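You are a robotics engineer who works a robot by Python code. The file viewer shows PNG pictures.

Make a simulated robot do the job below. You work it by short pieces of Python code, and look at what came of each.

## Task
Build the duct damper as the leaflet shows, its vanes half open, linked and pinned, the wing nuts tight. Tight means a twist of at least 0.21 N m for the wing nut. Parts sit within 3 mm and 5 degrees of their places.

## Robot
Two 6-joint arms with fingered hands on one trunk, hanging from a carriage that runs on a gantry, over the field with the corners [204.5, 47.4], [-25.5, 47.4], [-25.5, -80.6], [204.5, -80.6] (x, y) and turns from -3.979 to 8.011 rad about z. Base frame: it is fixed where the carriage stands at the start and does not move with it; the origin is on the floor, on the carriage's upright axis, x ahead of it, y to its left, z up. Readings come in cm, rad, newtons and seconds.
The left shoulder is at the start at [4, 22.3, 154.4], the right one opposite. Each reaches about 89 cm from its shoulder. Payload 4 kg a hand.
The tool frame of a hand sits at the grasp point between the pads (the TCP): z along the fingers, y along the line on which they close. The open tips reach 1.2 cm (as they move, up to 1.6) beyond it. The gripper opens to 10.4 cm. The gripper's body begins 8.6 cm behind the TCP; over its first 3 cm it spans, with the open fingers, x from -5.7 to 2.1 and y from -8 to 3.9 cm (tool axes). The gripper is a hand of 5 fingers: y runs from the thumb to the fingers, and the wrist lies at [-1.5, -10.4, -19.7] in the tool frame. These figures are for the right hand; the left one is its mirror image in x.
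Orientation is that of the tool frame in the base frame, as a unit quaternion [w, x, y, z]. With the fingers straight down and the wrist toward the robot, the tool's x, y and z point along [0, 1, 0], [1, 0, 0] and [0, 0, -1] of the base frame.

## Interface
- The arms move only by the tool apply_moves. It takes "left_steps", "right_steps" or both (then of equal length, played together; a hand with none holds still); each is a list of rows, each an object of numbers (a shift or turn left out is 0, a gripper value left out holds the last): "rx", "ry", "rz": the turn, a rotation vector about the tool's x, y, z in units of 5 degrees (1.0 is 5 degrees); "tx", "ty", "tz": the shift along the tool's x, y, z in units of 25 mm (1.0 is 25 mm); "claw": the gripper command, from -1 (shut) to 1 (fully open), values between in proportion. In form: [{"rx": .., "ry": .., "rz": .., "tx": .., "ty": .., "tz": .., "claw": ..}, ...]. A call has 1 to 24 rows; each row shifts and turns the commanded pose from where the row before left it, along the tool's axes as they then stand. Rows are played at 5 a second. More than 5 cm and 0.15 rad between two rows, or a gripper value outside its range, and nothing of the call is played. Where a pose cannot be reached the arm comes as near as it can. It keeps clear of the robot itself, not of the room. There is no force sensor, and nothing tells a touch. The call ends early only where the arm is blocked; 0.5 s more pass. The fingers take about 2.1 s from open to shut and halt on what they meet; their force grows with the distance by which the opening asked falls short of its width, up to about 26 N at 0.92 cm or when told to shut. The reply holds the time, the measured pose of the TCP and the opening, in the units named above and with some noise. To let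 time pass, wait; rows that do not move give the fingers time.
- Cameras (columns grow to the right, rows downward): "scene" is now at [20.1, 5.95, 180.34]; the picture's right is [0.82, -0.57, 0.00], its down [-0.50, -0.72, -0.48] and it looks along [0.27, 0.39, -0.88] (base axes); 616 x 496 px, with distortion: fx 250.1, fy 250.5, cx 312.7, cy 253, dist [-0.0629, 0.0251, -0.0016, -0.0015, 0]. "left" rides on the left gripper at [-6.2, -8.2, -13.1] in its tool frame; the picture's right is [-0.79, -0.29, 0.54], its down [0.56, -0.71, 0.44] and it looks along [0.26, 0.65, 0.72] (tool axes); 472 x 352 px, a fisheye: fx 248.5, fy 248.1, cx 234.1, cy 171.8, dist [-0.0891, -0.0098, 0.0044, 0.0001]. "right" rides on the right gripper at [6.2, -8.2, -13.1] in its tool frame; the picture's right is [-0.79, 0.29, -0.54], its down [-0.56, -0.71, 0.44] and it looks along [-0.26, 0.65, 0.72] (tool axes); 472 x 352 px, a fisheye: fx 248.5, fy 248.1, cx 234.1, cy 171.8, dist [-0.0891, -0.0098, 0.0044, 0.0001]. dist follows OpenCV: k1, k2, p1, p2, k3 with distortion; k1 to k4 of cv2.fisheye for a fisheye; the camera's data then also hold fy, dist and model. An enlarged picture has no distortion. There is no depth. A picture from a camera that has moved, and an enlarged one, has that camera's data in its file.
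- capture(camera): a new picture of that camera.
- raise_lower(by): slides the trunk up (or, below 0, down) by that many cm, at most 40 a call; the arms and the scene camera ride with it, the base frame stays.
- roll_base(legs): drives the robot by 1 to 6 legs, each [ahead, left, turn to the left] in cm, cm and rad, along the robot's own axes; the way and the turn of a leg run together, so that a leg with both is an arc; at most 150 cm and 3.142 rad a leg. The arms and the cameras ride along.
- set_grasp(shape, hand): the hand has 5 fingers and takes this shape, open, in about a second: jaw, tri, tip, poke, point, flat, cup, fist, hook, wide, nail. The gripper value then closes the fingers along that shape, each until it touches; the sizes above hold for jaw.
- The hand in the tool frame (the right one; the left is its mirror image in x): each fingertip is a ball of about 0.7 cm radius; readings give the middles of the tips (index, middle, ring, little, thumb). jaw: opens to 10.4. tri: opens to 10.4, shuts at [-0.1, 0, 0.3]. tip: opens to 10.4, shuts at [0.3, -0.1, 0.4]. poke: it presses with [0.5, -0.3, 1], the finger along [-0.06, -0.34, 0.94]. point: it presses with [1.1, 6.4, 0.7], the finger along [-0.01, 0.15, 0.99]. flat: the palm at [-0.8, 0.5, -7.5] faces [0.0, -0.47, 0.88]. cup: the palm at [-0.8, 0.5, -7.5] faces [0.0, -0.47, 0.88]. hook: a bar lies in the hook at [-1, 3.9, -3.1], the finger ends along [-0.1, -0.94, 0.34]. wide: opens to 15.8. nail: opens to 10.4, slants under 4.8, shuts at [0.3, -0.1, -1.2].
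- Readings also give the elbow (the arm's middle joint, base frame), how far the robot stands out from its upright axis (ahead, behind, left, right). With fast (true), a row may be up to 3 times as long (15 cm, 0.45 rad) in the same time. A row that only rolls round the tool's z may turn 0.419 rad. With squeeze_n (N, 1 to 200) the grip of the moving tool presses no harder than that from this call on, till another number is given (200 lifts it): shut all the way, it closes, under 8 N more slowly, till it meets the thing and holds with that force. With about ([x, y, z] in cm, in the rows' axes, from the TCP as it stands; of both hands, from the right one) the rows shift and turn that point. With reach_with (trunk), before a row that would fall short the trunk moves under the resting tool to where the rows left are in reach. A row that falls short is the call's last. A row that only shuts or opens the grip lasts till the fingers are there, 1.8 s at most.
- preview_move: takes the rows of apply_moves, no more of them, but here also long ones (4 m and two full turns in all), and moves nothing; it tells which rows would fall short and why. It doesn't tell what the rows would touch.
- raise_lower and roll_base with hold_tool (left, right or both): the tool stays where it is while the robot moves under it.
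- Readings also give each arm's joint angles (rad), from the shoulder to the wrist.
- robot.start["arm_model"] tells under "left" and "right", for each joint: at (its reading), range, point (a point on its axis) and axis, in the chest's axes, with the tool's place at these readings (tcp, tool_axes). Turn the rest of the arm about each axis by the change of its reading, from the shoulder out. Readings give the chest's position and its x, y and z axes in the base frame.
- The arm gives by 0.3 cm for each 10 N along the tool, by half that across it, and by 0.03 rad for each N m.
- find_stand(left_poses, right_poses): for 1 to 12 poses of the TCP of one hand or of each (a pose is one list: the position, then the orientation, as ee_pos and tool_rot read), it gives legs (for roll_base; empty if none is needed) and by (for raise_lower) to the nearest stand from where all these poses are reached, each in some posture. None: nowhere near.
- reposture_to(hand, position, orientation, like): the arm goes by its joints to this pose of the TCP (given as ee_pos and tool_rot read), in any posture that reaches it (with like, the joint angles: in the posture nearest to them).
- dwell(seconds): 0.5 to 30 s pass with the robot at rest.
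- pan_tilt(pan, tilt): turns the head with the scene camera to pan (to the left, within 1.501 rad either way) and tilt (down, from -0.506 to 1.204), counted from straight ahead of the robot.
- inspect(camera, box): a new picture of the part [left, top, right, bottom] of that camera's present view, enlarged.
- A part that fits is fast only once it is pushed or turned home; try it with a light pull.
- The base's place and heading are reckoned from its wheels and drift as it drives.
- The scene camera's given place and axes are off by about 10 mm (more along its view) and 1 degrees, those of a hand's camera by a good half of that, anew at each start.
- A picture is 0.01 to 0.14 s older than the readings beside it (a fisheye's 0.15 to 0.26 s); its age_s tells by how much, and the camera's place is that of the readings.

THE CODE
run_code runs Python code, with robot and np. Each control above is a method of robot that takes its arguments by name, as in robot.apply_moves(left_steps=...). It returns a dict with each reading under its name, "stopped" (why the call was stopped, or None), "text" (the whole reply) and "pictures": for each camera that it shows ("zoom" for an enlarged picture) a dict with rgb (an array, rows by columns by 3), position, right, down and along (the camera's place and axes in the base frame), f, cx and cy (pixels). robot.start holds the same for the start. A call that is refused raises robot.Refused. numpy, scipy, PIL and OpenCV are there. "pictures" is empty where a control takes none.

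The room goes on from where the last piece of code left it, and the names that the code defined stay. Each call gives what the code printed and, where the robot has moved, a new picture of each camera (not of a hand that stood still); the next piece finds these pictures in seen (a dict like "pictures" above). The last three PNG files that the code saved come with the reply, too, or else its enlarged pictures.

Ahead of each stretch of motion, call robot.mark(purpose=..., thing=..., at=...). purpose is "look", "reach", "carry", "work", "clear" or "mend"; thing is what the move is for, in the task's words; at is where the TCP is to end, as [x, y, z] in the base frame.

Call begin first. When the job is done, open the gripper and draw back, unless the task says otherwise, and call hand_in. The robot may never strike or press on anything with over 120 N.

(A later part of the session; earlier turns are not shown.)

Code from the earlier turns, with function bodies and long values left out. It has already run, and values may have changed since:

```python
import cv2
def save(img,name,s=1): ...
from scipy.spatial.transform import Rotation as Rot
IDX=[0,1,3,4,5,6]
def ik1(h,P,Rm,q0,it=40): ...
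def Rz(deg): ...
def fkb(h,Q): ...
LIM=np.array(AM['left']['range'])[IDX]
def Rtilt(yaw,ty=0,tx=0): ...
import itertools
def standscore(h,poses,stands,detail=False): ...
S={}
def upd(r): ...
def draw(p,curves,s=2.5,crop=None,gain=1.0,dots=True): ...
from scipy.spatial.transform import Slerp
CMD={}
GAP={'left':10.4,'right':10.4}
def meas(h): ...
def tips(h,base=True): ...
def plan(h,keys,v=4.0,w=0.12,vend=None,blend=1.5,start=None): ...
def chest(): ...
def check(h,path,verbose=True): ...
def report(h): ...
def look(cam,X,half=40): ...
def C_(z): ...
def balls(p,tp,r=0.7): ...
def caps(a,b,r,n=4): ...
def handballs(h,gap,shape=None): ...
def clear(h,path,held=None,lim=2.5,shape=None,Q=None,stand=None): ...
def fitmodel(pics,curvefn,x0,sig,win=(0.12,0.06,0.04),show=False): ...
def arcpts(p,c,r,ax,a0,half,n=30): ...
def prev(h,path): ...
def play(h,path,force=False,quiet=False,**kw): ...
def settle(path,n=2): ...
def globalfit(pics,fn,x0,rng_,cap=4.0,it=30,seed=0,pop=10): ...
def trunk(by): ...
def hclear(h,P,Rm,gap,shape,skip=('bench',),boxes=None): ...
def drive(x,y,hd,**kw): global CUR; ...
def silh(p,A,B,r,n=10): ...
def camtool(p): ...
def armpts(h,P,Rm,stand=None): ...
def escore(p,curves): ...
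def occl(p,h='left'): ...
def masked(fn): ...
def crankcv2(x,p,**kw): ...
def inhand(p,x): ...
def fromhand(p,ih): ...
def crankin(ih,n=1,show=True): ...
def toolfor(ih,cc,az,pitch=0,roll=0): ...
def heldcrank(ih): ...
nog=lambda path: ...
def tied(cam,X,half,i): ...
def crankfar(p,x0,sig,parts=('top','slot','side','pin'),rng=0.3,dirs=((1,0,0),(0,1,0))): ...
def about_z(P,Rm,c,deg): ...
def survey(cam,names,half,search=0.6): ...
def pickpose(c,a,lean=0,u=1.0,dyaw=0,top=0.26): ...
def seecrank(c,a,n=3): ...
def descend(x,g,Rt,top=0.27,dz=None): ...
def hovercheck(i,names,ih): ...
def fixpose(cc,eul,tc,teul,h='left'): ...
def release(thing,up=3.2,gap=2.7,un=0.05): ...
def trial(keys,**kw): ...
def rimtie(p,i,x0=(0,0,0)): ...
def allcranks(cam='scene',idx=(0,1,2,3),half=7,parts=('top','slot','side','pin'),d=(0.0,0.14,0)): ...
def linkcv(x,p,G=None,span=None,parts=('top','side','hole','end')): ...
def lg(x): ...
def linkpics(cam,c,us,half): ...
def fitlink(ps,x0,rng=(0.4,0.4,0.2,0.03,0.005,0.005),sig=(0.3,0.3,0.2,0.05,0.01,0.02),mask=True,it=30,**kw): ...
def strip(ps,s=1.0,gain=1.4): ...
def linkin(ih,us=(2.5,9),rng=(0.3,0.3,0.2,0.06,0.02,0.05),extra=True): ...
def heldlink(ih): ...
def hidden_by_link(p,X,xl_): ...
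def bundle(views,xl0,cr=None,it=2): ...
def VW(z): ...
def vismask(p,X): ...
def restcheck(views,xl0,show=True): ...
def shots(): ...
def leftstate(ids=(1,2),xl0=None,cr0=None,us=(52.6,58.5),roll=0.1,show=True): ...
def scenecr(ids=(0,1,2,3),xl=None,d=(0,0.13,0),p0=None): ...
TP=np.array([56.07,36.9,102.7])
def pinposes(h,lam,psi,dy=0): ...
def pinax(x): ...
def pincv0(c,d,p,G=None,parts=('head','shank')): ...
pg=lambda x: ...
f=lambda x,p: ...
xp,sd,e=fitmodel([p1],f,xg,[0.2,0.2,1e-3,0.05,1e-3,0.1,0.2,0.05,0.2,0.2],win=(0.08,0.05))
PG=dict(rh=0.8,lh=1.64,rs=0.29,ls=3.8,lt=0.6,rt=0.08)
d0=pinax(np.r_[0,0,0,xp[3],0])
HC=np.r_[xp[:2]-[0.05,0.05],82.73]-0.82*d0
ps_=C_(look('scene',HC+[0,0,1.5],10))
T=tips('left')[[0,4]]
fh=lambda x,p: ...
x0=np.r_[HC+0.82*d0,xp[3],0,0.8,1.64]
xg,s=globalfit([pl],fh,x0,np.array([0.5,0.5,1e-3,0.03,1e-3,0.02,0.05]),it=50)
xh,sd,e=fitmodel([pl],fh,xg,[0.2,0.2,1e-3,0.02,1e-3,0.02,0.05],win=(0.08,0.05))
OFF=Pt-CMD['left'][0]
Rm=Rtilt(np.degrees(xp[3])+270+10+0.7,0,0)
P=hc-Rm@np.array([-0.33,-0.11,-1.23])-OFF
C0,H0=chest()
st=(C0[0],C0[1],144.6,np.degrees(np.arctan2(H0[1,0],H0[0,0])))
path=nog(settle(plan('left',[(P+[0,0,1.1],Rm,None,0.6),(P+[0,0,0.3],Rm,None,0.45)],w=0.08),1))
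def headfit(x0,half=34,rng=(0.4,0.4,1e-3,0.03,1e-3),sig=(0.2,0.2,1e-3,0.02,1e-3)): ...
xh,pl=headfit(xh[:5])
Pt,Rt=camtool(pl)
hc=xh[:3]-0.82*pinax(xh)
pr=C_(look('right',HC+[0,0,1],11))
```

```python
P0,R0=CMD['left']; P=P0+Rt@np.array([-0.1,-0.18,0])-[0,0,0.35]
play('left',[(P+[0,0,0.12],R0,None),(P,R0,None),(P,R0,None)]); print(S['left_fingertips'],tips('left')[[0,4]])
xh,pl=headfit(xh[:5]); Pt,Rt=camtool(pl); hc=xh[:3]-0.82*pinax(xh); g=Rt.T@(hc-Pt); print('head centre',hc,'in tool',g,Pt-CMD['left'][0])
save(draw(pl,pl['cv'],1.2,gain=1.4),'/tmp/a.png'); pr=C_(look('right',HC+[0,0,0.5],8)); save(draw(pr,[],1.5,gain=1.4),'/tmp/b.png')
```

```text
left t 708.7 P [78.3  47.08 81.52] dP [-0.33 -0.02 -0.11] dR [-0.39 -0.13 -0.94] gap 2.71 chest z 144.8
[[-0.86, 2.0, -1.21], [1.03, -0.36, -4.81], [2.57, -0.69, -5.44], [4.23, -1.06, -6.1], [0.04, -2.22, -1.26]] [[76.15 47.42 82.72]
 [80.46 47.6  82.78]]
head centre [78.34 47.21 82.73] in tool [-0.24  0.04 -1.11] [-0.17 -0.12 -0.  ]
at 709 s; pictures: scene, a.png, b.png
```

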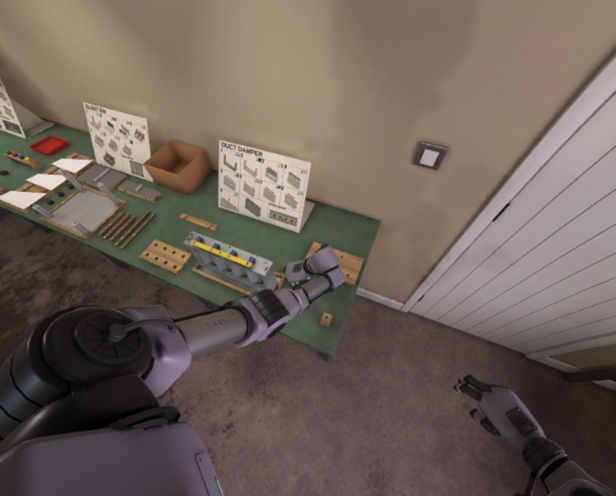

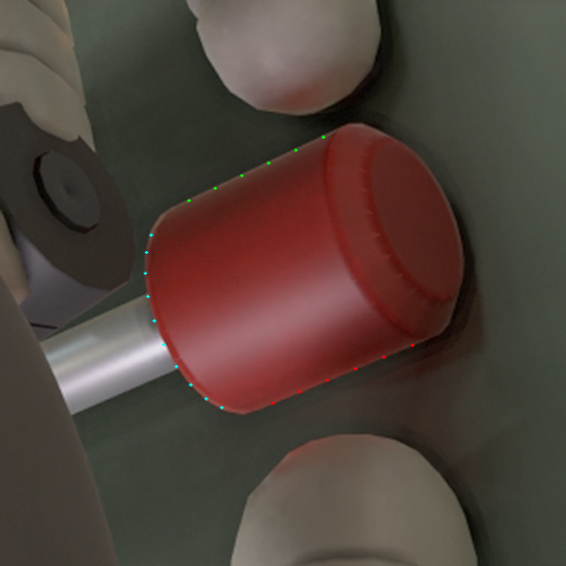

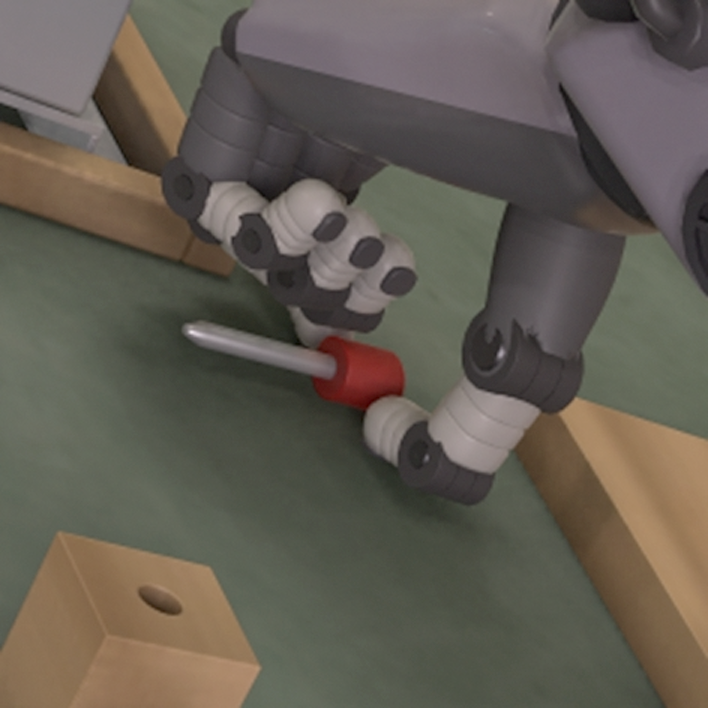

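```python
P0,R0=CMD['left']
play('left',[(P0,R0,0.0)]+[(P0,R0,None)]*3,squeeze_n=5); print(S['left_fingertips'],tips('left')[[0,4]])
def pinfit(c,d,half=42,rng=(0.4,0.4,0.25,0.25,0.15),parts=('head','shank'),cam='left',it=50):
    "c: junction of head and shank, d: towards the tip"
    e1=np.cross(d,[0.3,0.2,0.9]); e1/=np.linalg.norm(e1); e2=np.cross(d,e1); D=lambda x:(d+x[3]*e1+x[4]*e2)/np.linalg.norm(d+x[3]*e1+x[4]*e2)
    p=C_(look(cam,c+0.3*d,half)); f0=lambda x,p:pinfull(x[:3],D(x),p,parts); f=masked(f0); x0=np.r_[c,0,0]; f(x0,p)
    xg,s=globalfit([p],f,x0,np.array(rng),it=it); p.pop('_mk'); x,sd,e=fitmodel([p],f,xg,[0.2,0.2,0.2,0.1,0.1],win=(0.08,0.05,0.04)); p['cv']=[c_ for c_,_ in f(x,p)]; return x[:3],D(x),p,sd,e,s
PG.update(lh=1.78,lc=1.58,rtop=0.6)
def pinfull(c,d,p,parts=('head','shank')):
    G=PG; o=[]
    if '_pv' not in p: p['_pv']=(p['position']-c)@d/np.linalg.norm(p['position']-c)
    s=p['_pv']
    if 'head' in parts:
        o+=silh(p,c-d*(G['lc']-0.1),c-d*0.15,G['rh'],8)
        o.append((arcpts(p,c,G['rh']-0.05,d,180 if s>0.15 else 0,65,12),0))
        if s<-0.15: o.append((arcpts(p,c-d*G['lh'],G['rtop'],d,180,65,10),0)); o.append((arcpts(p,c-d*G['lc'],G['rh'],d,0,70,10),0))
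        else: o.append((arcpts(p,c-d*G['lh'],G['rtop'],d,0,55,8),0))
    if 'shank' in parts: o+=pincv0(c,d,p,G,parts=('shank',))
    return o
def occl(p,h='left'):
    Pt,Rt=camtool(p); t=np.array(S[h+'_fingertips']); th=t[4]; ix=t[0]
    b=caps(th,th+[0,-2.3,0.1],0.85,4)+caps(th+[0,-2.3,0.1],(-0.3,-4.6,-5.0),1.15,4)+caps((-0.3,-4.6,-5.0),(-0.2,-4.6,-9.5),2.0,4)+caps(ix,ix+[-0.2,1.8,-0.8],0.75,3)
    return Pt+np.array([x[0] for x in b])@Rt.T,np.array([x[1] for x in b])
c,d,p,sd,e,s=pinfit(xh[:3],pinax(xh)); Pt,Rt=camtool(p); print(c,d,sd,e,s); IP=(Rt.T@(c-Pt),Rt.T@d); print('in hand',IP)
save(draw(p,p['cv'],1.5,gain=1.4),'/tmp/a.png'); pr=C_(look('right',HC+[0,0,0.5],8)); save(draw(pr,[],1.5,gain=1.4),'/tmp/b.png')
```

```text
left t 710.0 P [78.2  46.9  81.41] dP [-0.43 -0.2  -0.22] dR [-0.39 -0.13 -0.94] gap 1.43 chest z 144.79
[[-0.72, 1.07, -1.31], [0.99, -0.38, -5.0], [2.57, -0.64, -5.81], [4.2, -0.97, -6.48], [-0.12, -1.48, -1.35]] [[76.98 47.34 82.71]
 [79.6  47.39 82.76]]
[78.44 46.44 82.95] [ 0.05 -1.    0.02] [0.01 0.02 0.03 0.   0.01] 0.49996634540116536 0.9326642807805071
in hand (array([ 0.42, -0.1 , -1.46]), array([ 0.98,  0.2 , -0.01]))
at 710 s; pictures: scene, left, a.png, b.png
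```

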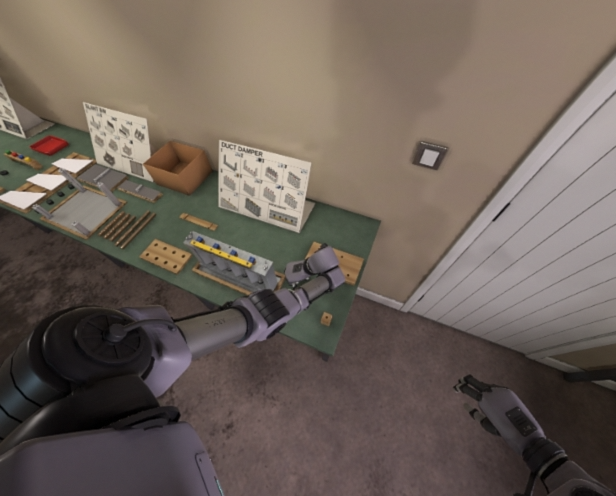

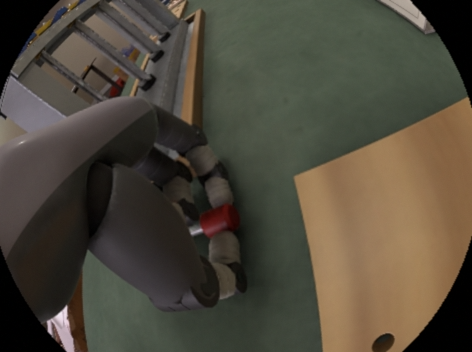

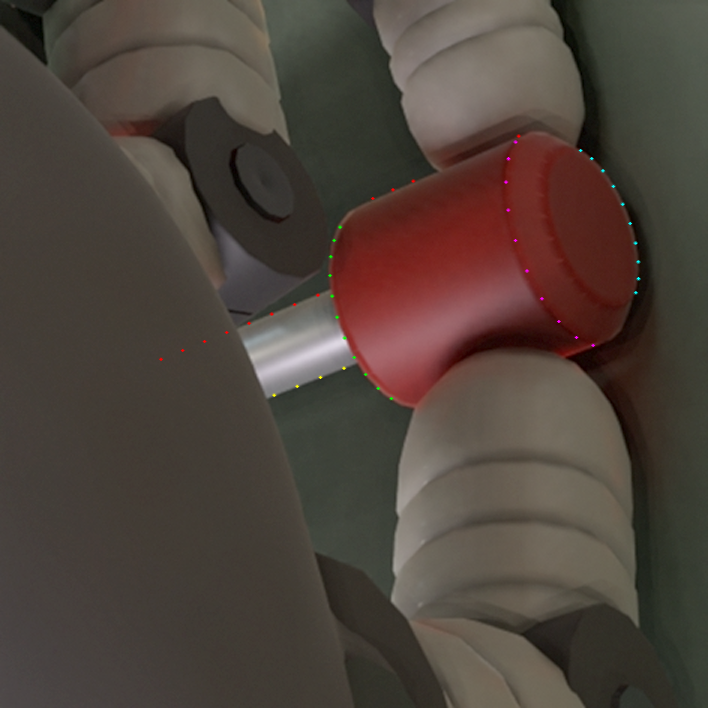

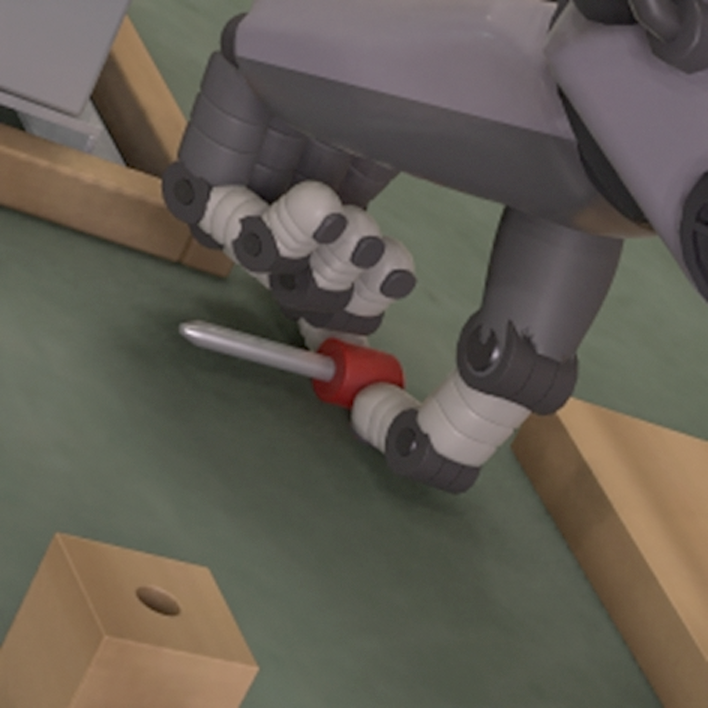

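```python
robot.mark(purpose='carry',thing='red pin',at=[55.6,38.0,103.0])
P0,R0=CMD['left']; play('left',[(P0+[0,0,d_],R0,None) for d_ in (0.7,1.5,2.5)]); print(S['left_fingertips'])
def pinin(IP,rng=(0.15,0.15,0.15,0.1,0.1),half=42):
    P_,R_=meas('left'); c,d,p,sd,e,s=pinfit(P_+R_@IP[0],R_@IP[1],rng=rng,half=half); Pt,Rt=camtool(p); I=(Rt.T@(c-Pt),Rt.T@d); print('pin',c,d.round(3),round(e,2),round(s,2),'in hand',I[0],I[1].round(3)); save(draw(p,p['cv'],1.2,gain=1.4),'/tmp/a.png'); return I,c,d,p
IP,c,d,p=pinin(IP,rng=(0.25,0.25,0.25,0.1,0.1))
def pintool(IP,c,psi,dw=(0,0,-1.)):
    a=IP[1]/np.linalg.norm(IP[1]); z=np.array([0,0,1.])-a*a[2]; z/=np.linalg.norm(z); A=np.array([a,np.cross(z,a),z]).T
    dw=np.array(dw)/np.linalg.norm(dw); zw=np.array([np.cos(np.radians(90+psi)),np.sin(np.radians(90+psi)),0]); zw-=dw*(zw@dw); zw/=np.linalg.norm(zw); B=np.array([dw,np.cross(zw,dw),zw]).T
    Rm=B@A.T; return np.array(c,float)-Rm@IP[0],Rm
heldpin=lambda I:(np.array([I[0]+I[1]*t for t in (-0.9,0.5,1.5,2.5,3.5)]),[1.1,0.4,0.4,0.4,0.35])
P,Rq=pintool(IP,[56.05,36.72,106.4],25); P=P-[-0.25,-0.1,0.0]; P0,R0=CMD['left']; sl=Slerp([0,1],Rot.from_matrix([R0,Rq])); Rs_=lambda t:sl(t).as_matrix()
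keys=[((80,46,92),Rs_(0.15),None),((79,43,103),Rs_(0.5),None),((69,39,109.5),Rs_(0.85),None),(P+[1.5,0,1.5],Rq,None,3),(P,Rq,None,1.2)]
path,Q=trial(keys); check('left',path); clear('left',[(p_,r,1.6) for p_,r,g in path],held=heldpin(IP),lim=2.5,shape='tip'); print(prev('left',path+[(P-[0,0,4.6],Rq,None)]))
```

```text
left t 711.1 P [78.14 47.   83.79] dP [-0.49 -0.1  -0.34] dR [-0.39 -0.13 -0.94] gap 1.22 chest z 144.79
[[-0.7, 1.09, -1.2], [0.96, -0.31, -5.68], [2.7, -0.47, -6.42], [4.28, -0.81, -6.92], [0.05, -1.52, -1.32]]
pin [78.39 46.48 85.27] [ 0.04 -1.   -0.01] 0.41 0.92 in hand [ 0.43 -0.05 -1.4 ] [0.98 0.21 0.02]
rows 19 err 15.57 margins [0.55 0.19 0.63 1.77 0.16 0.  ] min|q6| 1.63 max dq [0.09 0.08 0.23 0.11 0.09 0.12] end q [-0.6   0.51  1.74 -0.91 -1.63  3.  ]
clear {'fingers-linkon': (1.3, 17), 'fingers-cpin3': (1.6, 17), 'held-cpin3': (1.6, 14), 'held-linkon': (0.7, 18), 'fingers-crank3': (1.9, 18)}
['left hand would fall short: row 11, 12, 13, 14, 15, 16, 17, 20 (row 11: joint 6 at its end (1 is at the shoulder); short by 1.5 cm and 0.07 rad; another posture of the arm reaches the last pose; with reach_with the robot looks for a place from which the rows are in reach)']
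at 711 s; pictures: scene, left, a.png
```

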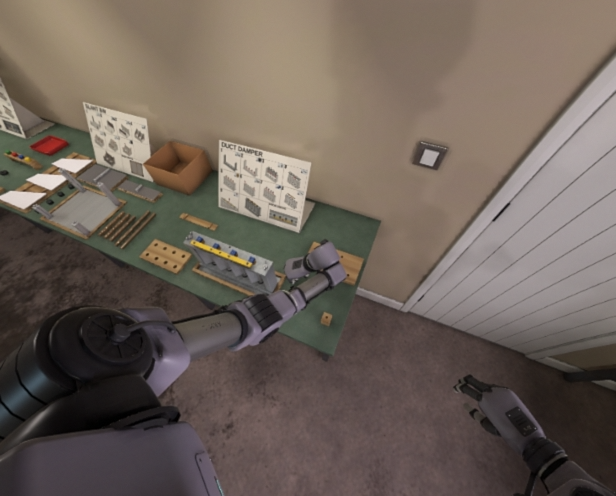

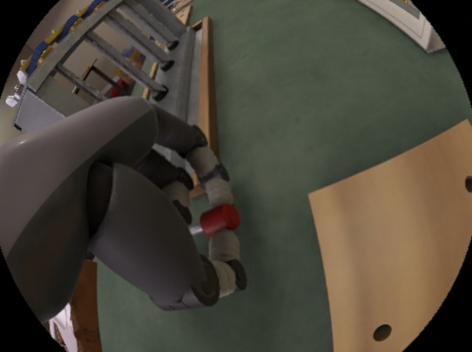

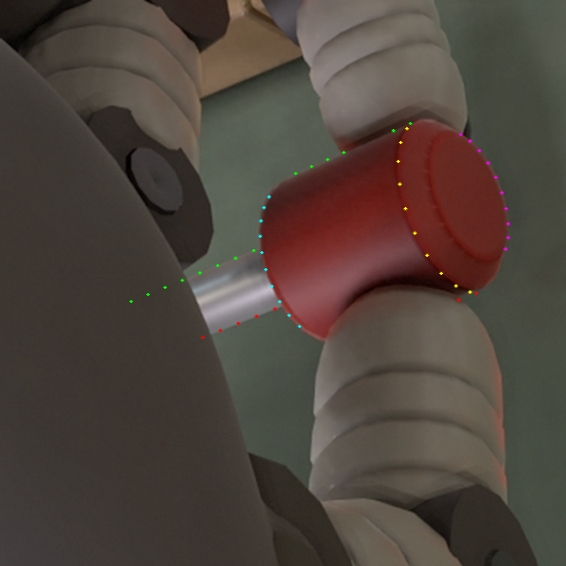

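```python
C0,H0=chest(); st0=(C0[0],C0[1],C0[2],np.degrees(np.arctan2(H0[1,0],H0[0,0])))
for psi in (-15,0,15,30):
    Pq,Rq_=pintool(IP,[56.05,36.9,104],psi); mg,Q,_=standscore('left',[(Pq,Rq_)],[st0],detail=True); print(psi,mg,Q[0,0])
for psi in (-10,0,10,25):
    poses=[pintool(IP,[56.05,36.9,z_],psi) for z_ in (102,107)]
    st=list(itertools.product(range(40,141,6),range(-44,31,6),(114,122,130,138,144.8,152),(0,20,40,60,80,100,120,140)))
    st=[s_ for s_ in st if s_[1]<10 or s_[0]>118]
    mg,Q,el=standscore('left',poses,st,detail=True); m=np.where((Q[:,:,5]>0).all(1),mg.min(1),-9); A=np.array(st,float)
    dist=np.hypot(A[:,0]-st0[0],A[:,1]-st0[1])+0.6*np.abs(A[:,3]-st0[3])+np.abs(A[:,2]-st0[2])
    print(psi,'best',[(st[i],m[i].round(2)) for i in np.argsort(-m)[:3]]); ok=np.where(m>0.15)[0]; print('   near',[(st[i],m[i].round(2),Q[i,0].round(1).tolist()) for i in ok[np.argsort(dist[ok])][:3]])
```

```text
-15 [[0.19]] [-0.96  0.79  1.6  -1.25 -1.1  -1.99]
0 [[0.34]] [-0.82  0.64  1.66 -1.09 -1.24 -2.25]
15 [[0.5]] [-0.65  0.52  1.66 -0.99 -1.43 -2.43]
30 [[0.36]] [-0.48  0.45  1.6  -0.93 -1.64 -2.52]
-10 best [((136, 22, 114, 140), np.float64(0.68)), ((130, 22, 114, 140), np.float64(0.64)), ((112, -20, 114, 100), np.float64(0.63))]
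   near [((100, -14, 130, 100), np.float64(0.3), [-0.0, 0.1, 1.8, -0.6, -0.5, 2.5]), ((100, -8, 130, 100), np.float64(0.33), [-0.2, 0.2, 1.9, -0.7, -0.5, 2.6]), ((88, -20, 122, 80), np.float64(0.33), [-0.1, 0.2, 2.1, -0.8, -0.9, 2.6])]
0 best [((118, -20, 114, 100), np.float64(0.63)), ((130, 22, 114, 140), np.float64(0.62)), ((136, 22, 114, 140), np.float64(0.6))]
   near [((94, -20, 122, 80), np.float64(0.19), [-0.1, 0.4, 2.0, -0.8, -1.1, 2.8]), ((100, -14, 130, 100), np.float64(0.19), [0.0, 0.0, 1.7, -0.9, -0.6, 2.7]), ((88, -14, 122, 80), np.float64(0.22), [-0.2, 0.1, 2.2, -1.0, -1.0, 2.6])]
10 best [((130, 4, 114, 120), np.float64(0.61)), ((136, 22, 114, 140), np.float64(0.58)), ((130, 22, 114, 140), np.float64(0.58))]
   near [((94, -14, 122, 80), np.float64(0.19), [-0.1, 0.3, 2.1, -1.0, -1.2, 2.8]), ((94, -20, 122, 80), np.float64(0.2), [0.0, 0.3, 1.9, -1.0, -1.2, 2.8]), ((76, -20, 122, 60), np.float64(0.17), [-0.1, 0.1, 2.1, -1.3, -1.5, 2.8])]
25 best [((136, 28, 114, 140), np.float64(0.6)), ((136, 4, 114, 120), np.float64(0.6)), ((130, 4, 114, 120), np.float64(0.53))]
   near [((94, -14, 122, 80), np.float64(0.17), [0.0, 0.1, 2.0, -1.2, -1.4, 2.8]), ((94, -8, 122, 80), np.float64(0.18), [-0.2, 0.1, 2.2, -1.2, -1.4, 2.8]), ((94, -14, 114, 80), np.float64(0.31), [0.2, 0.1, 2.1, -1.1, -1.5, 2.6])]
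at 711 s; pictures: none, as the robot has not moved
```

```python
pS=robot.capture(camera='scene')['pictures']['scene']; pR=robot.capture(camera='right')['pictures']['right']
relS=H0.T@(np.array(pS['position'])-C0); relR=H0.T@(np.array(pR['position'])-C0); print(pS['position'],pR['position'])
def visib(st,psi,zj):
    Pq,Rq_=pintool(IP,[56.05,36.9,zj],psi); mg,Q,_=standscore('left',[(Pq,Rq_)],[st],detail=True); C=np.array(st[:3],float); Hc=Rz(st[3])
    _,_,ax,pp=fkb('left',Q[0]); ax=ax[0]@Hc.T; pp=pp[0]@Hc.T+C; w5=pp[3]+ax[3]*((pp[4]-pp[3])@ax[3])
    b=caps(pp[3],w5,3.3,10)+[(w5,4.3)]+caps(pp[2],pp[3],5,3)+caps(pp[1],pp[2],4.5,10)+[(pp[1],7.5)]; X=[x[0] for x in b]; r=[x[1] for x in b]
    for k,(Xb,rb) in handballs('left',1.6,'tip').items():
        if k in('thumb','fingers'): Xb=Xb.copy(); Xb[:,2]=np.minimum(Xb[:,2],-1.3)
        X+=list(Pq+Xb@Rq_.T); r+=list(rb*0.9)
    X=np.array(X); r=np.array(r); out={}
    for n,cam in (('scene',C+Hc@relS),('right',C+Hc@relR)):
        v=[]
        for T in ([56.05,36.9,zj-3.8],[56.05,36.9,zj-2.0],[56.05,36.9,101.75]):
            d=cam-np.array(T); L=np.linalg.norm(d); d/=L; s=np.clip((X-T)@d,0,L); v.append(round(float((np.linalg.norm(X-T-s[:,None]*d,axis=1)-r).min()),1))
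        out[n]=v
    return mg[0,0].round(2),Q[0,0,5].round(2),out
for st in (st0,(96.5,-12.8,114,80),(96.5,-12.8,122,80),(96.5,-12.8,122,90),(96.5,-12.8,130,100),(96.5,-12.8,114,58.8),(96.5,-12.8,106,58.8)):
    for psi in (0,15,30): print(np.round(st),psi,visib(st,psi,106.2))
```

```text
[101.76   7.94 171.28] [137.19  10.24 114.6 ]
[ 96. -13. 145.  59.] 0 (np.float64(0.28), np.float64(-2.27), {'scene': [-0.8, -0.2, -0.5], 'right': [2.3, 1.6, 2.3]})
[ 96. -13. 145.  59.] 15 (np.float64(0.46), np.float64(-2.45), {'scene': [-0.8, 0.2, -1.1], 'right': [1.5, 1.4, 1.6]})
[ 96. -13. 145.  59.] 30 (np.float64(0.32), np.float64(-2.56), {'scene': [0.2, 0.7, 0.1], 'right': [0.3, -0.2, 0.5]})
[ 96. -13. 114.  80.] 0 (np.float64(-0.7), np.float64(2.95), {'scene': [-0.6, -1.0, -0.2], 'right': [2.4, 2.2, 2.3]})
[ 96. -13. 114.  80.] 15 (np.float64(0.2), np.float64(2.5), {'scene': [-1.3, -0.9, -1.3], 'right': [2.2, 2.0, 2.3]})
[ 96. -13. 114.  80.] 30 (np.float64(0.36), np.float64(2.47), {'scene': [-0.2, -0.4, -0.3], 'right': [1.5, 1.1, 1.9]})
[ 96. -13. 122.  80.] 0 (np.float64(-1.36), np.float64(3.0), {'scene': [-1.0, -0.8, -0.9], 'right': [2.4, 2.2, 2.3]})
[ 96. -13. 122.  80.] 15 (np.float64(0.25), np.float64(2.76), {'scene': [-0.9, -0.4, -0.9], 'right': [2.1, 2.0, 2.3]})
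[ 96. -13. 122.  80.] 30 (np.float64(0.27), np.float64(2.73), {'scene': [-0.3, 0.3, -0.4], 'right': [0.8, 0.1, 1.1]})
[ 96. -13. 122.  90.] 0 (np.float64(0.31), np.float64(2.45), {'scene': [-1.4, -0.5, -1.3], 'right': [2.4, 2.2, 2.3]})
[ 96. -13. 122.  90.] 15 (np.float64(0.18), np.float64(2.51), {'scene': [-0.6, -0.1, -0.9], 'right': [2.2, 2.2, 2.3]})
[ 96. -13. 122.  90.] 30 (np.float64(0.09), np.float64(2.66), {'scene': [-0.4, 0.6, -0.4], 'right': [1.5, 1.0, 1.9]})
[ 96. -13. 130. 100.] 0 (np.float64(0.07), np.float64(2.42), {'scene': [-0.9, 0.0, -1.2], 'right': [2.4, 2.1, 2.3]})
[ 96. -13. 130. 100.] 15 (np.float64(-0.96), np.float64(2.73), {'scene': [-0.1, 0.5, -0.2], 'right': [2.3, 2.1, 2.3]})
[ 96. -13. 130. 100.] 30 (np.float64(-3.41), np.float64(2.93), {'scene': [-0.1, 0.9, -0.5], 'right': [1.5, 1.6, 1.7]})
[ 96. -13. 114.  59.] 0 (np.float64(-17.06), np.float64(-3.0), {'scene': [0.1, -0.6, 0.4], 'right': [2.4, 2.2, 2.3]})
[ 96. -13. 114.  59.] 15 (np.float64(-16.33), np.float64(-2.92), {'scene': [-0.7, -1.4, -0.5], 'right': [1.8, 1.6, 2.1]})
[ 96. -13. 114.  59.] 30 (np.float64(-21.43), np.float64(-2.6), {'scene': [-0.9, -1.0, -1.3], 'right': [1.1, 0.6, 1.5]})
[ 96. -13. 106.  59.] 0 (np.float64(-19.73), np.float64(2.81), {'scene': [0.7, -0.4, 1.2], 'right': [1.9, 1.1, 2.2]})
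[ 96. -13. 106.  59.] 15 (np.float64(-20.8), np.float64(2.94), {'scene': [-0.1, -0.9, 0.3], 'right': [1.2, 0.1, 1.7]})
[ 96. -13. 106.  59.] 30 (np.float64(-16.94), np.float64(2.35), {'scene': [-1.2, -0.9, -0.8], 'right': [-0.5, -0.9, -0.4]})
at 711 s; pictures: none, as the robot has not moved
```

```python
def pinfar(cam,c,d,half,parts=('shank',),rng=0.5,sigd=0.1):
    p=C_(look(cam,c+1.5*d,half)); v=c-p['position']; v/=np.linalg.norm(v); n=np.cross(v,d); n/=np.linalg.norm(n); a=np.cross(n,v)
    D=lambda x:(d+x[2]*n)/np.linalg.norm(d+x[2]*n); f=lambda x,p:pinfull(c+x[0]*n+x[1]*a,D(x),p,parts); f(np.zeros(3),p)
    xg,s=globalfit([p],f,np.zeros(3),np.array([rng,rng,sigd]),it=40); x,sd,e=fitmodel([p],f,xg,[0.2,0.2,0.1],win=(0.08,0.05)); p['cv']=[q for q,_ in f(x,p)]
    print(cam,'shift',(x[0]*n+x[1]*a).round(2),'n',n.round(2),'tilt along n',np.degrees(x[2]).round(2),round(e,2),round(s,2)); return x,n,a,p
Pt,Rt=camtool(p); c=Pt+Rt@IP[0]; d=Rt@IP[1]
xr,nr,_,pr=pinfar('right',c,d,9); xs,ns,_,ps_=pinfar('scene',c,d,7)
save(np.hstack([cv2.resize(draw(q,q['cv'],1.5,gain=1.4),(int(600*q['rgb'].shape[1]/q['rgb'].shape[0]),600)) for q in (ps_,pr)]),'/tmp/b.png')
poses=[pintool(IP,[56.05,36.9,z_],22) for z_ in (102,106,110)]
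st=list(itertools.product((92,96.5,101),(-17,-12.8,-8),(112,115,118,121,124),(76,80,84,88,92)))
mg,Q,el=standscore('left',poses,st,detail=True); m=np.where((Q[:,:,5]>0).all(1),mg.min(1),-9)
for i in np.argsort(-m)[:8]: print(st[i],m[i].round(2),Q[i,0],el[i,0])
for i in [j for j in np.argsort(-m) if st[j][0]==96.5 and st[j][1]==-12.8][:6]: print(st[i],m[i].round(2),Q[i,0],el[i,0])
```

```text
right shift [ 0.05 -0.09 -0.2 ] n [-0.46 -0.03  0.89] tilt along n -0.98 0.28 0.94
scene shift [-0.16 -0.08  0.01] n [-0.97 -0.04  0.25] tilt along n -3.21 0.34 0.71
(101, -17, 112, 84) 0.42 [ 0.27  0.34  2.02 -0.87 -1.46  2.58] [69.13  2.   81.5 ]
(96.5, -17, 112, 80) 0.37 [ 0.24  0.28  2.07 -0.96 -1.52  2.56] [67.61  3.22 80.67]
(101, -12.8, 115, 88) 0.37 [ 0.17  0.22  2.07 -0.95 -1.36  2.58] [71.76  0.93 82.4 ]
(101, -12.8, 112, 88) 0.36 [ 0.24  0.22  2.1  -0.92 -1.41  2.48] [71.75  3.24 80.12]
(92, -17, 115, 76) 0.36 [ 0.16  0.21  2.08 -1.08 -1.52  2.63] [66.29  2.   82.24]
(101, -17, 115, 88) 0.36 [ 0.28  0.19  1.92 -0.97 -1.31  2.6 ] [72.85  0.13 83.3 ]
(101, -17, 112, 88) 0.36 [ 0.34  0.19  1.95 -0.94 -1.36  2.51] [72.88  2.13 81.15]
(96.5, -17, 115, 80) 0.35 [ 0.17  0.28  2.04 -0.99 -1.48  2.65] [67.46  1.02 82.92]
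(96.5, -12.8, 115, 84) 0.31 [ 0.14  0.14  2.12 -1.05 -1.4   2.56] [70.69  1.72 81.69]
(96.5, -12.8, 118, 84) 0.31 [ 0.07  0.14  2.08 -1.08 -1.35  2.66] [70.49 -0.52 84.24]
(96.5, -12.8, 112, 84) 0.31 [ 0.22  0.14  2.16 -1.03 -1.45  2.45] [70.95  4.23 79.38]
(96.5, -12.8, 118, 80) 0.27 [-0.    0.28  2.13 -1.01 -1.47  2.73] [66.27 -0.38 84.96]
(96.5, -12.8, 115, 80) 0.26 [ 0.07  0.3   2.18 -0.98 -1.53  2.64] [66.27  1.86 82.35]
(96.5, -12.8, 112, 80) 0.25 [ 0.14  0.31  2.22 -0.96 -1.58  2.54] [66.39  4.4  79.95]
at 711 s; pictures: b.png
```

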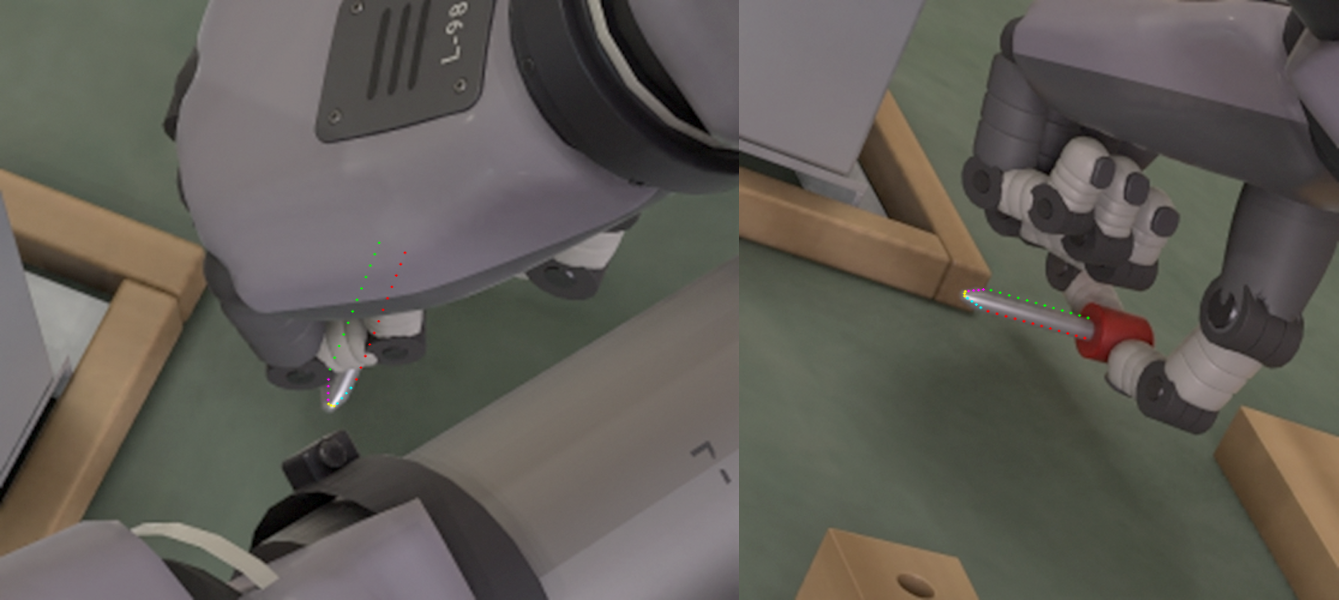

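```python
stN=(st0[0],st0[1],118.0,83.0); dH=stN[3]-st0[3]
Pq,Rq=pintool(IP,[56.05,36.72,106.4],22)
toOld=lambda P_,R_:(np.r_[C0[:2],0]+Rz(-dH)@(P_-np.r_[C0[:2],0]),Rz(-dH)@R_)
Po,Ro=toOld(Pq+[1.0,0,5.0],Rq); P0,R0=CMD['left']; sl=Slerp([0,1],Rot.from_matrix([R0,Ro])); print(Po)
def simq(seq,q):
    out=[]
    for (P_,R_,st) in seq:
        Hc=Rz(st[3]); q,e=ik1('left',Hc.T@(P_-np.array(st[:3])),Hc.T@R_,q,40); out.append(np.r_[q[IDX],e])
    return np.array(out),q
for fr in (0.4,0.5,0.6,0.7):
    R1=sl(fr).as_matrix(); path=nog(plan('left',[(P0+[1,0.3,7],sl(0.1).as_matrix(),None),(Po,R1,None)],v=3.5,w=0.12))
    A,q=simq([(p_,r,st0) for p_,r,_ in path],np.array(S['left_joint angles'],float))
    B,q=simq([(Po,R1,(st0[0],st0[1],z_,st0[3])) for z_ in np.linspace(st0[2],118,15)],q)
    s2=Slerp([0,1],Rot.from_matrix([Rz(dH)@R1,Rq])); Cq,q=simq([(Pq+np.array([1.0,0,5.0])*(1-t),s2(t).as_matrix(),stN) for t in np.linspace(0,1,10)],q)
    for nm,Q in (('lift',A),('crouch',B),('finish',Cq)): print(fr,nm,'err',Q[:,6].max().round(2),'margins',np.minimum(Q[:,:6]-LIM[:,0],LIM[:,1]-Q[:,:6]).min(0),'min|q6|',np.abs(Q[:,4]).min().round(2))
```

```text
[ 80.87  49.97 111.78]
0.4 lift err 0.01 margins [1.37 0.33 0.69 2.22 0.05 0.68] min|q6| 1.69
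0.4 crouch err 10.78 margins [1.39 0.33 0.58 1.89 0.   0.76] min|q6| 1.95
0.4 finish err 10.78 margins [1.31 0.33 0.32 1.84 0.   0.48] min|q6| 1.45
0.5 lift err 0.01 margins [1.31 0.3  0.65 2.15 0.15 0.66] min|q6| 1.69
0.5 crouch err 7.71 margins [1.31 0.3  0.5  1.91 0.   0.67] min|q6| 1.81
0.5 finish err 7.71 margins [1.31 0.32 0.32 1.84 0.   0.48] min|q6| 1.45
0.6 lift err 0.01 margins [1.23 0.28 0.63 2.06 0.19 0.55] min|q6| 1.65
0.6 crouch err 4.08 margins [1.23 0.28 0.43 1.92 0.   0.55] min|q6| 1.65
0.6 finish err 4.08 margins [1.31 0.32 0.32 1.84 0.   0.48] min|q6| 1.45
0.7 lift err 0.01 margins [1.16 0.26 0.64 1.96 0.2  0.4 ] min|q6| 1.49
0.7 crouch err 0.0 margins [1.16 0.26 0.38 1.91 0.   0.4 ] min|q6| 1.49
0.7 finish err 0.0 margins [1.31 0.31 0.32 1.84 0.   0.48] min|q6| 1.45
at 711 s; pictures: none, as the robot has not moved
```

```python
R1=sl(0.73).as_matrix(); path=nog(plan('left',[(P0+[1,0.3,7],sl(0.14).as_matrix(),None),(Po,R1,None)],v=3.3,w=0.11))
check('left',path); clear('left',[(p_,r,1.6) for p_,r,g in path],held=heldpin(IP),lim=2.5,shape='tip')
play('left',path)
r=upd(robot.raise_lower(by=118-chest()[0][2],hold_tool='left')); print(r['stopped'],chest()[0],[l for l in r['text'].split('\n') if l.split(':')[0] not in robot.start]); report('left'); print(meas('right')[0],S['left_joint angles'])
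CMD['right']=meas('right')
IP2,c,d,p=pinin(IP)
```

```text
rows 12 err 0.01 margins [1.14 0.26 0.65 1.93 0.24 0.35] min|q6| 1.44 max dq [0.08 0.01 0.22 0.06 0.07 0.05] end q [-0.02  0.09  1.86 -0.93 -1.44  2.66]
clear {}
left t 714.1 P [ 80.58  49.94 111.59] dP [-0.29 -0.03 -0.19] dR [-0.31  0.06 -0.64] gap 1.22 chest z 144.79
None [ 96.53 -12.94 118.08] []
left t 718.7 P [ 80.56  49.92 111.6 ] dP [-0.31 -0.05 -0.18] dR [-0.14  0.25 -0.6 ] gap 1.13 chest z 118.08
[133.18  23.38  78.36] [0.581, 0.161, 0.0, 2.152, -0.927, -1.96, 1.918]
pin [ 80.69  48.57 111.89] [-0.   -0.41 -0.91] 0.49 0.98 in hand [ 0.44 -0.03 -1.35] [0.98 0.21 0.02]
at 719 s; pictures: scene, right, left, a.png
```

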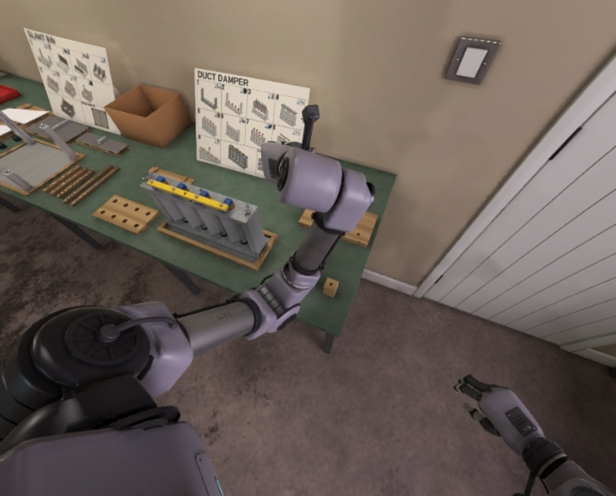

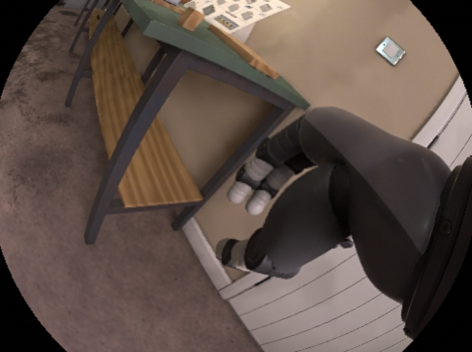

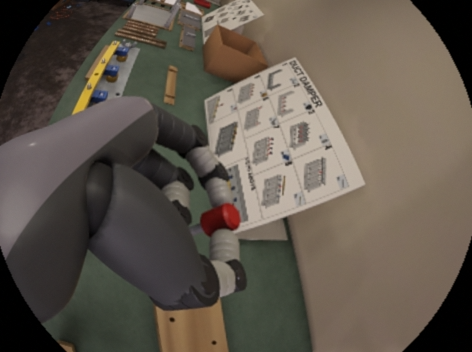

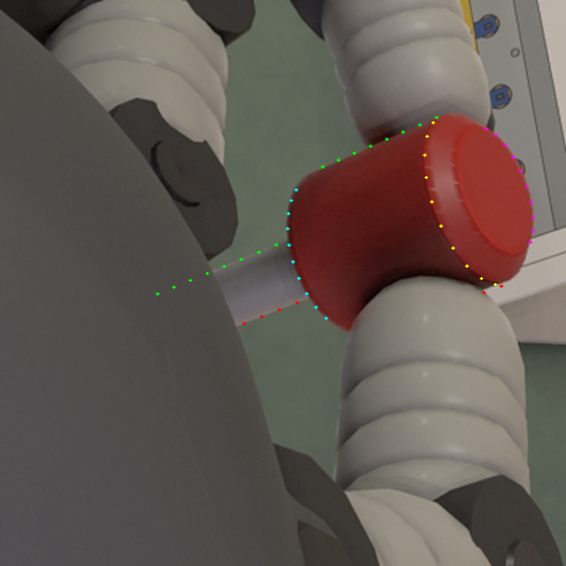

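```python
IP=IP2; C0,H0=chest(); r=drive(C0[0],C0[1],83.0); print(meas('left')[0],meas('right')[0],CMD['left'][0])
o2=survey('scene','W11 W14 W21 W24 UMB',9,1.2)
p=C_(look('scene',np.array([56,37,104.]),40)); save(p['rgb'],'/tmp/a.png',2)
```

```text
None [96.42, -12.89, 1.455] [ 96.56 -12.94 118.07]
[ 55.98  37.82 111.5 ] [114.82  35.41  78.31] [ 56.24  38.   111.68]
scene W11 [0.12 0.15] 0.005 1.0
scene W14 [0.06 0.14] 0.005 1.0
scene W21 [-0.03  0.17] 0.003 1.0
scene W24 [0.02 0.17] 0.003 1.0
scene UMB [-0.8   0.71] 0.02 0.88
at 720 s; pictures: scene, right, left, a.png
```

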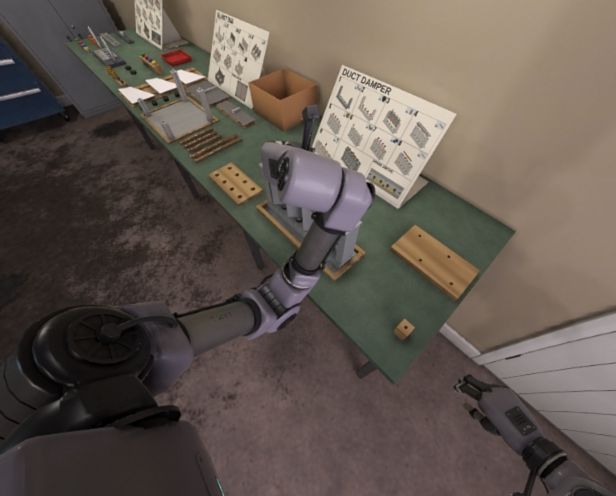

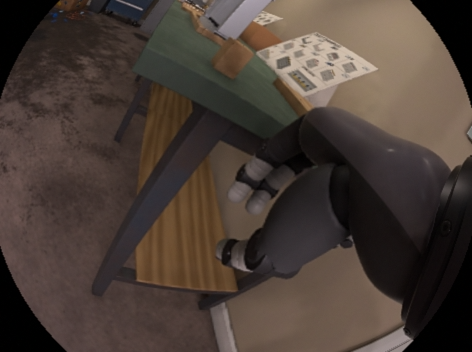

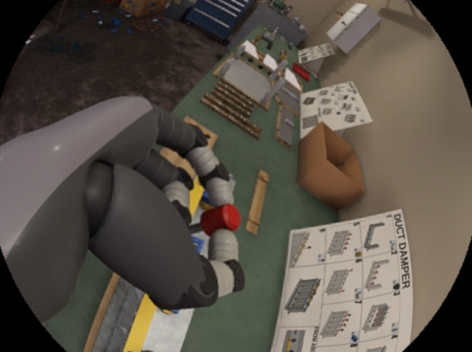

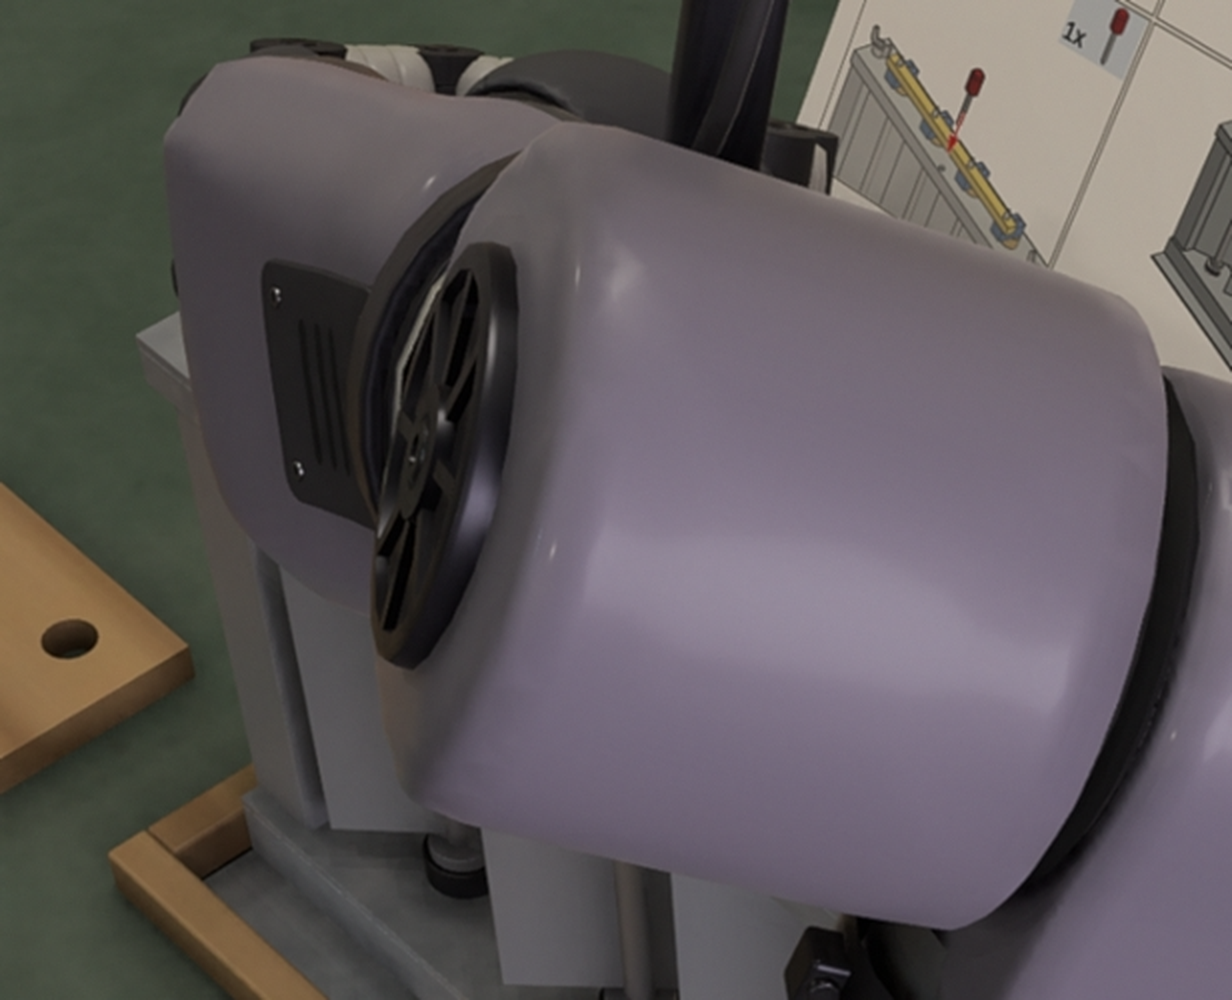

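```python
OFF=meas('left')[0]-CMD['left'][0]; print(OFF)
P,Rq=pintool(IP,[56.05,36.75,106.85],22); Rq=Rz(0.6)@Rq; P=P-[-0.25,-0.15,-0.15]
path,Q=trial([(P+[0.2,0,1.6],Rq,None),(P,Rq,None,0.9)]); check('left',path); clear('left',[(p_,r,1.6) for p_,r,g in path],held=heldpin(IP),lim=2.5,shape='tip'); print(prev('left',path+[(P-[0,0,5],Rq,None)]))
play('left',path)
IP,c,d,p=pinin(IP)
q=C_(look('left',np.array([54,37.5,102.]),75)); save(draw(q,[],2,gain=1.4),'/tmp/b.png')
q=C_(look('scene',np.array([56,37,103.]),25)); save(draw(q,[],1.6,gain=1.4),'/tmp/c.png')
```

```text
[-0.26 -0.18 -0.18]
rows 7 err 0.01 margins [1.34 0.3  0.33 1.82 0.13 0.5 ] min|q6| 1.45 max dq [0.12 0.02 0.03 0.04 0.15 0.17] end q [ 0.18  0.16  2.15 -1.05 -1.45  2.51]
clear {'fingers-cpin3': (1.8, 5), 'fingers-linkon': (1.4, 6), 'held-linkon': (1.2, 5), 'fingers-crank3': (2.3, 6)}
['every row is in reach']
left t 722.0 P [ 55.37  37.8  107.21] dP [-0.31 -0.32 -0.19] dR [-0.33  0.14 -0.31] gap 1.12 chest z 118.07
pin [ 55.94  36.61 106.77] [-0.04 -0.03 -1.  ] 0.4 0.95 in hand [ 0.45  0.04 -1.33] [0.97 0.25 0.01]
at 722 s; pictures: scene, left, a.png, b.png, c.png
```

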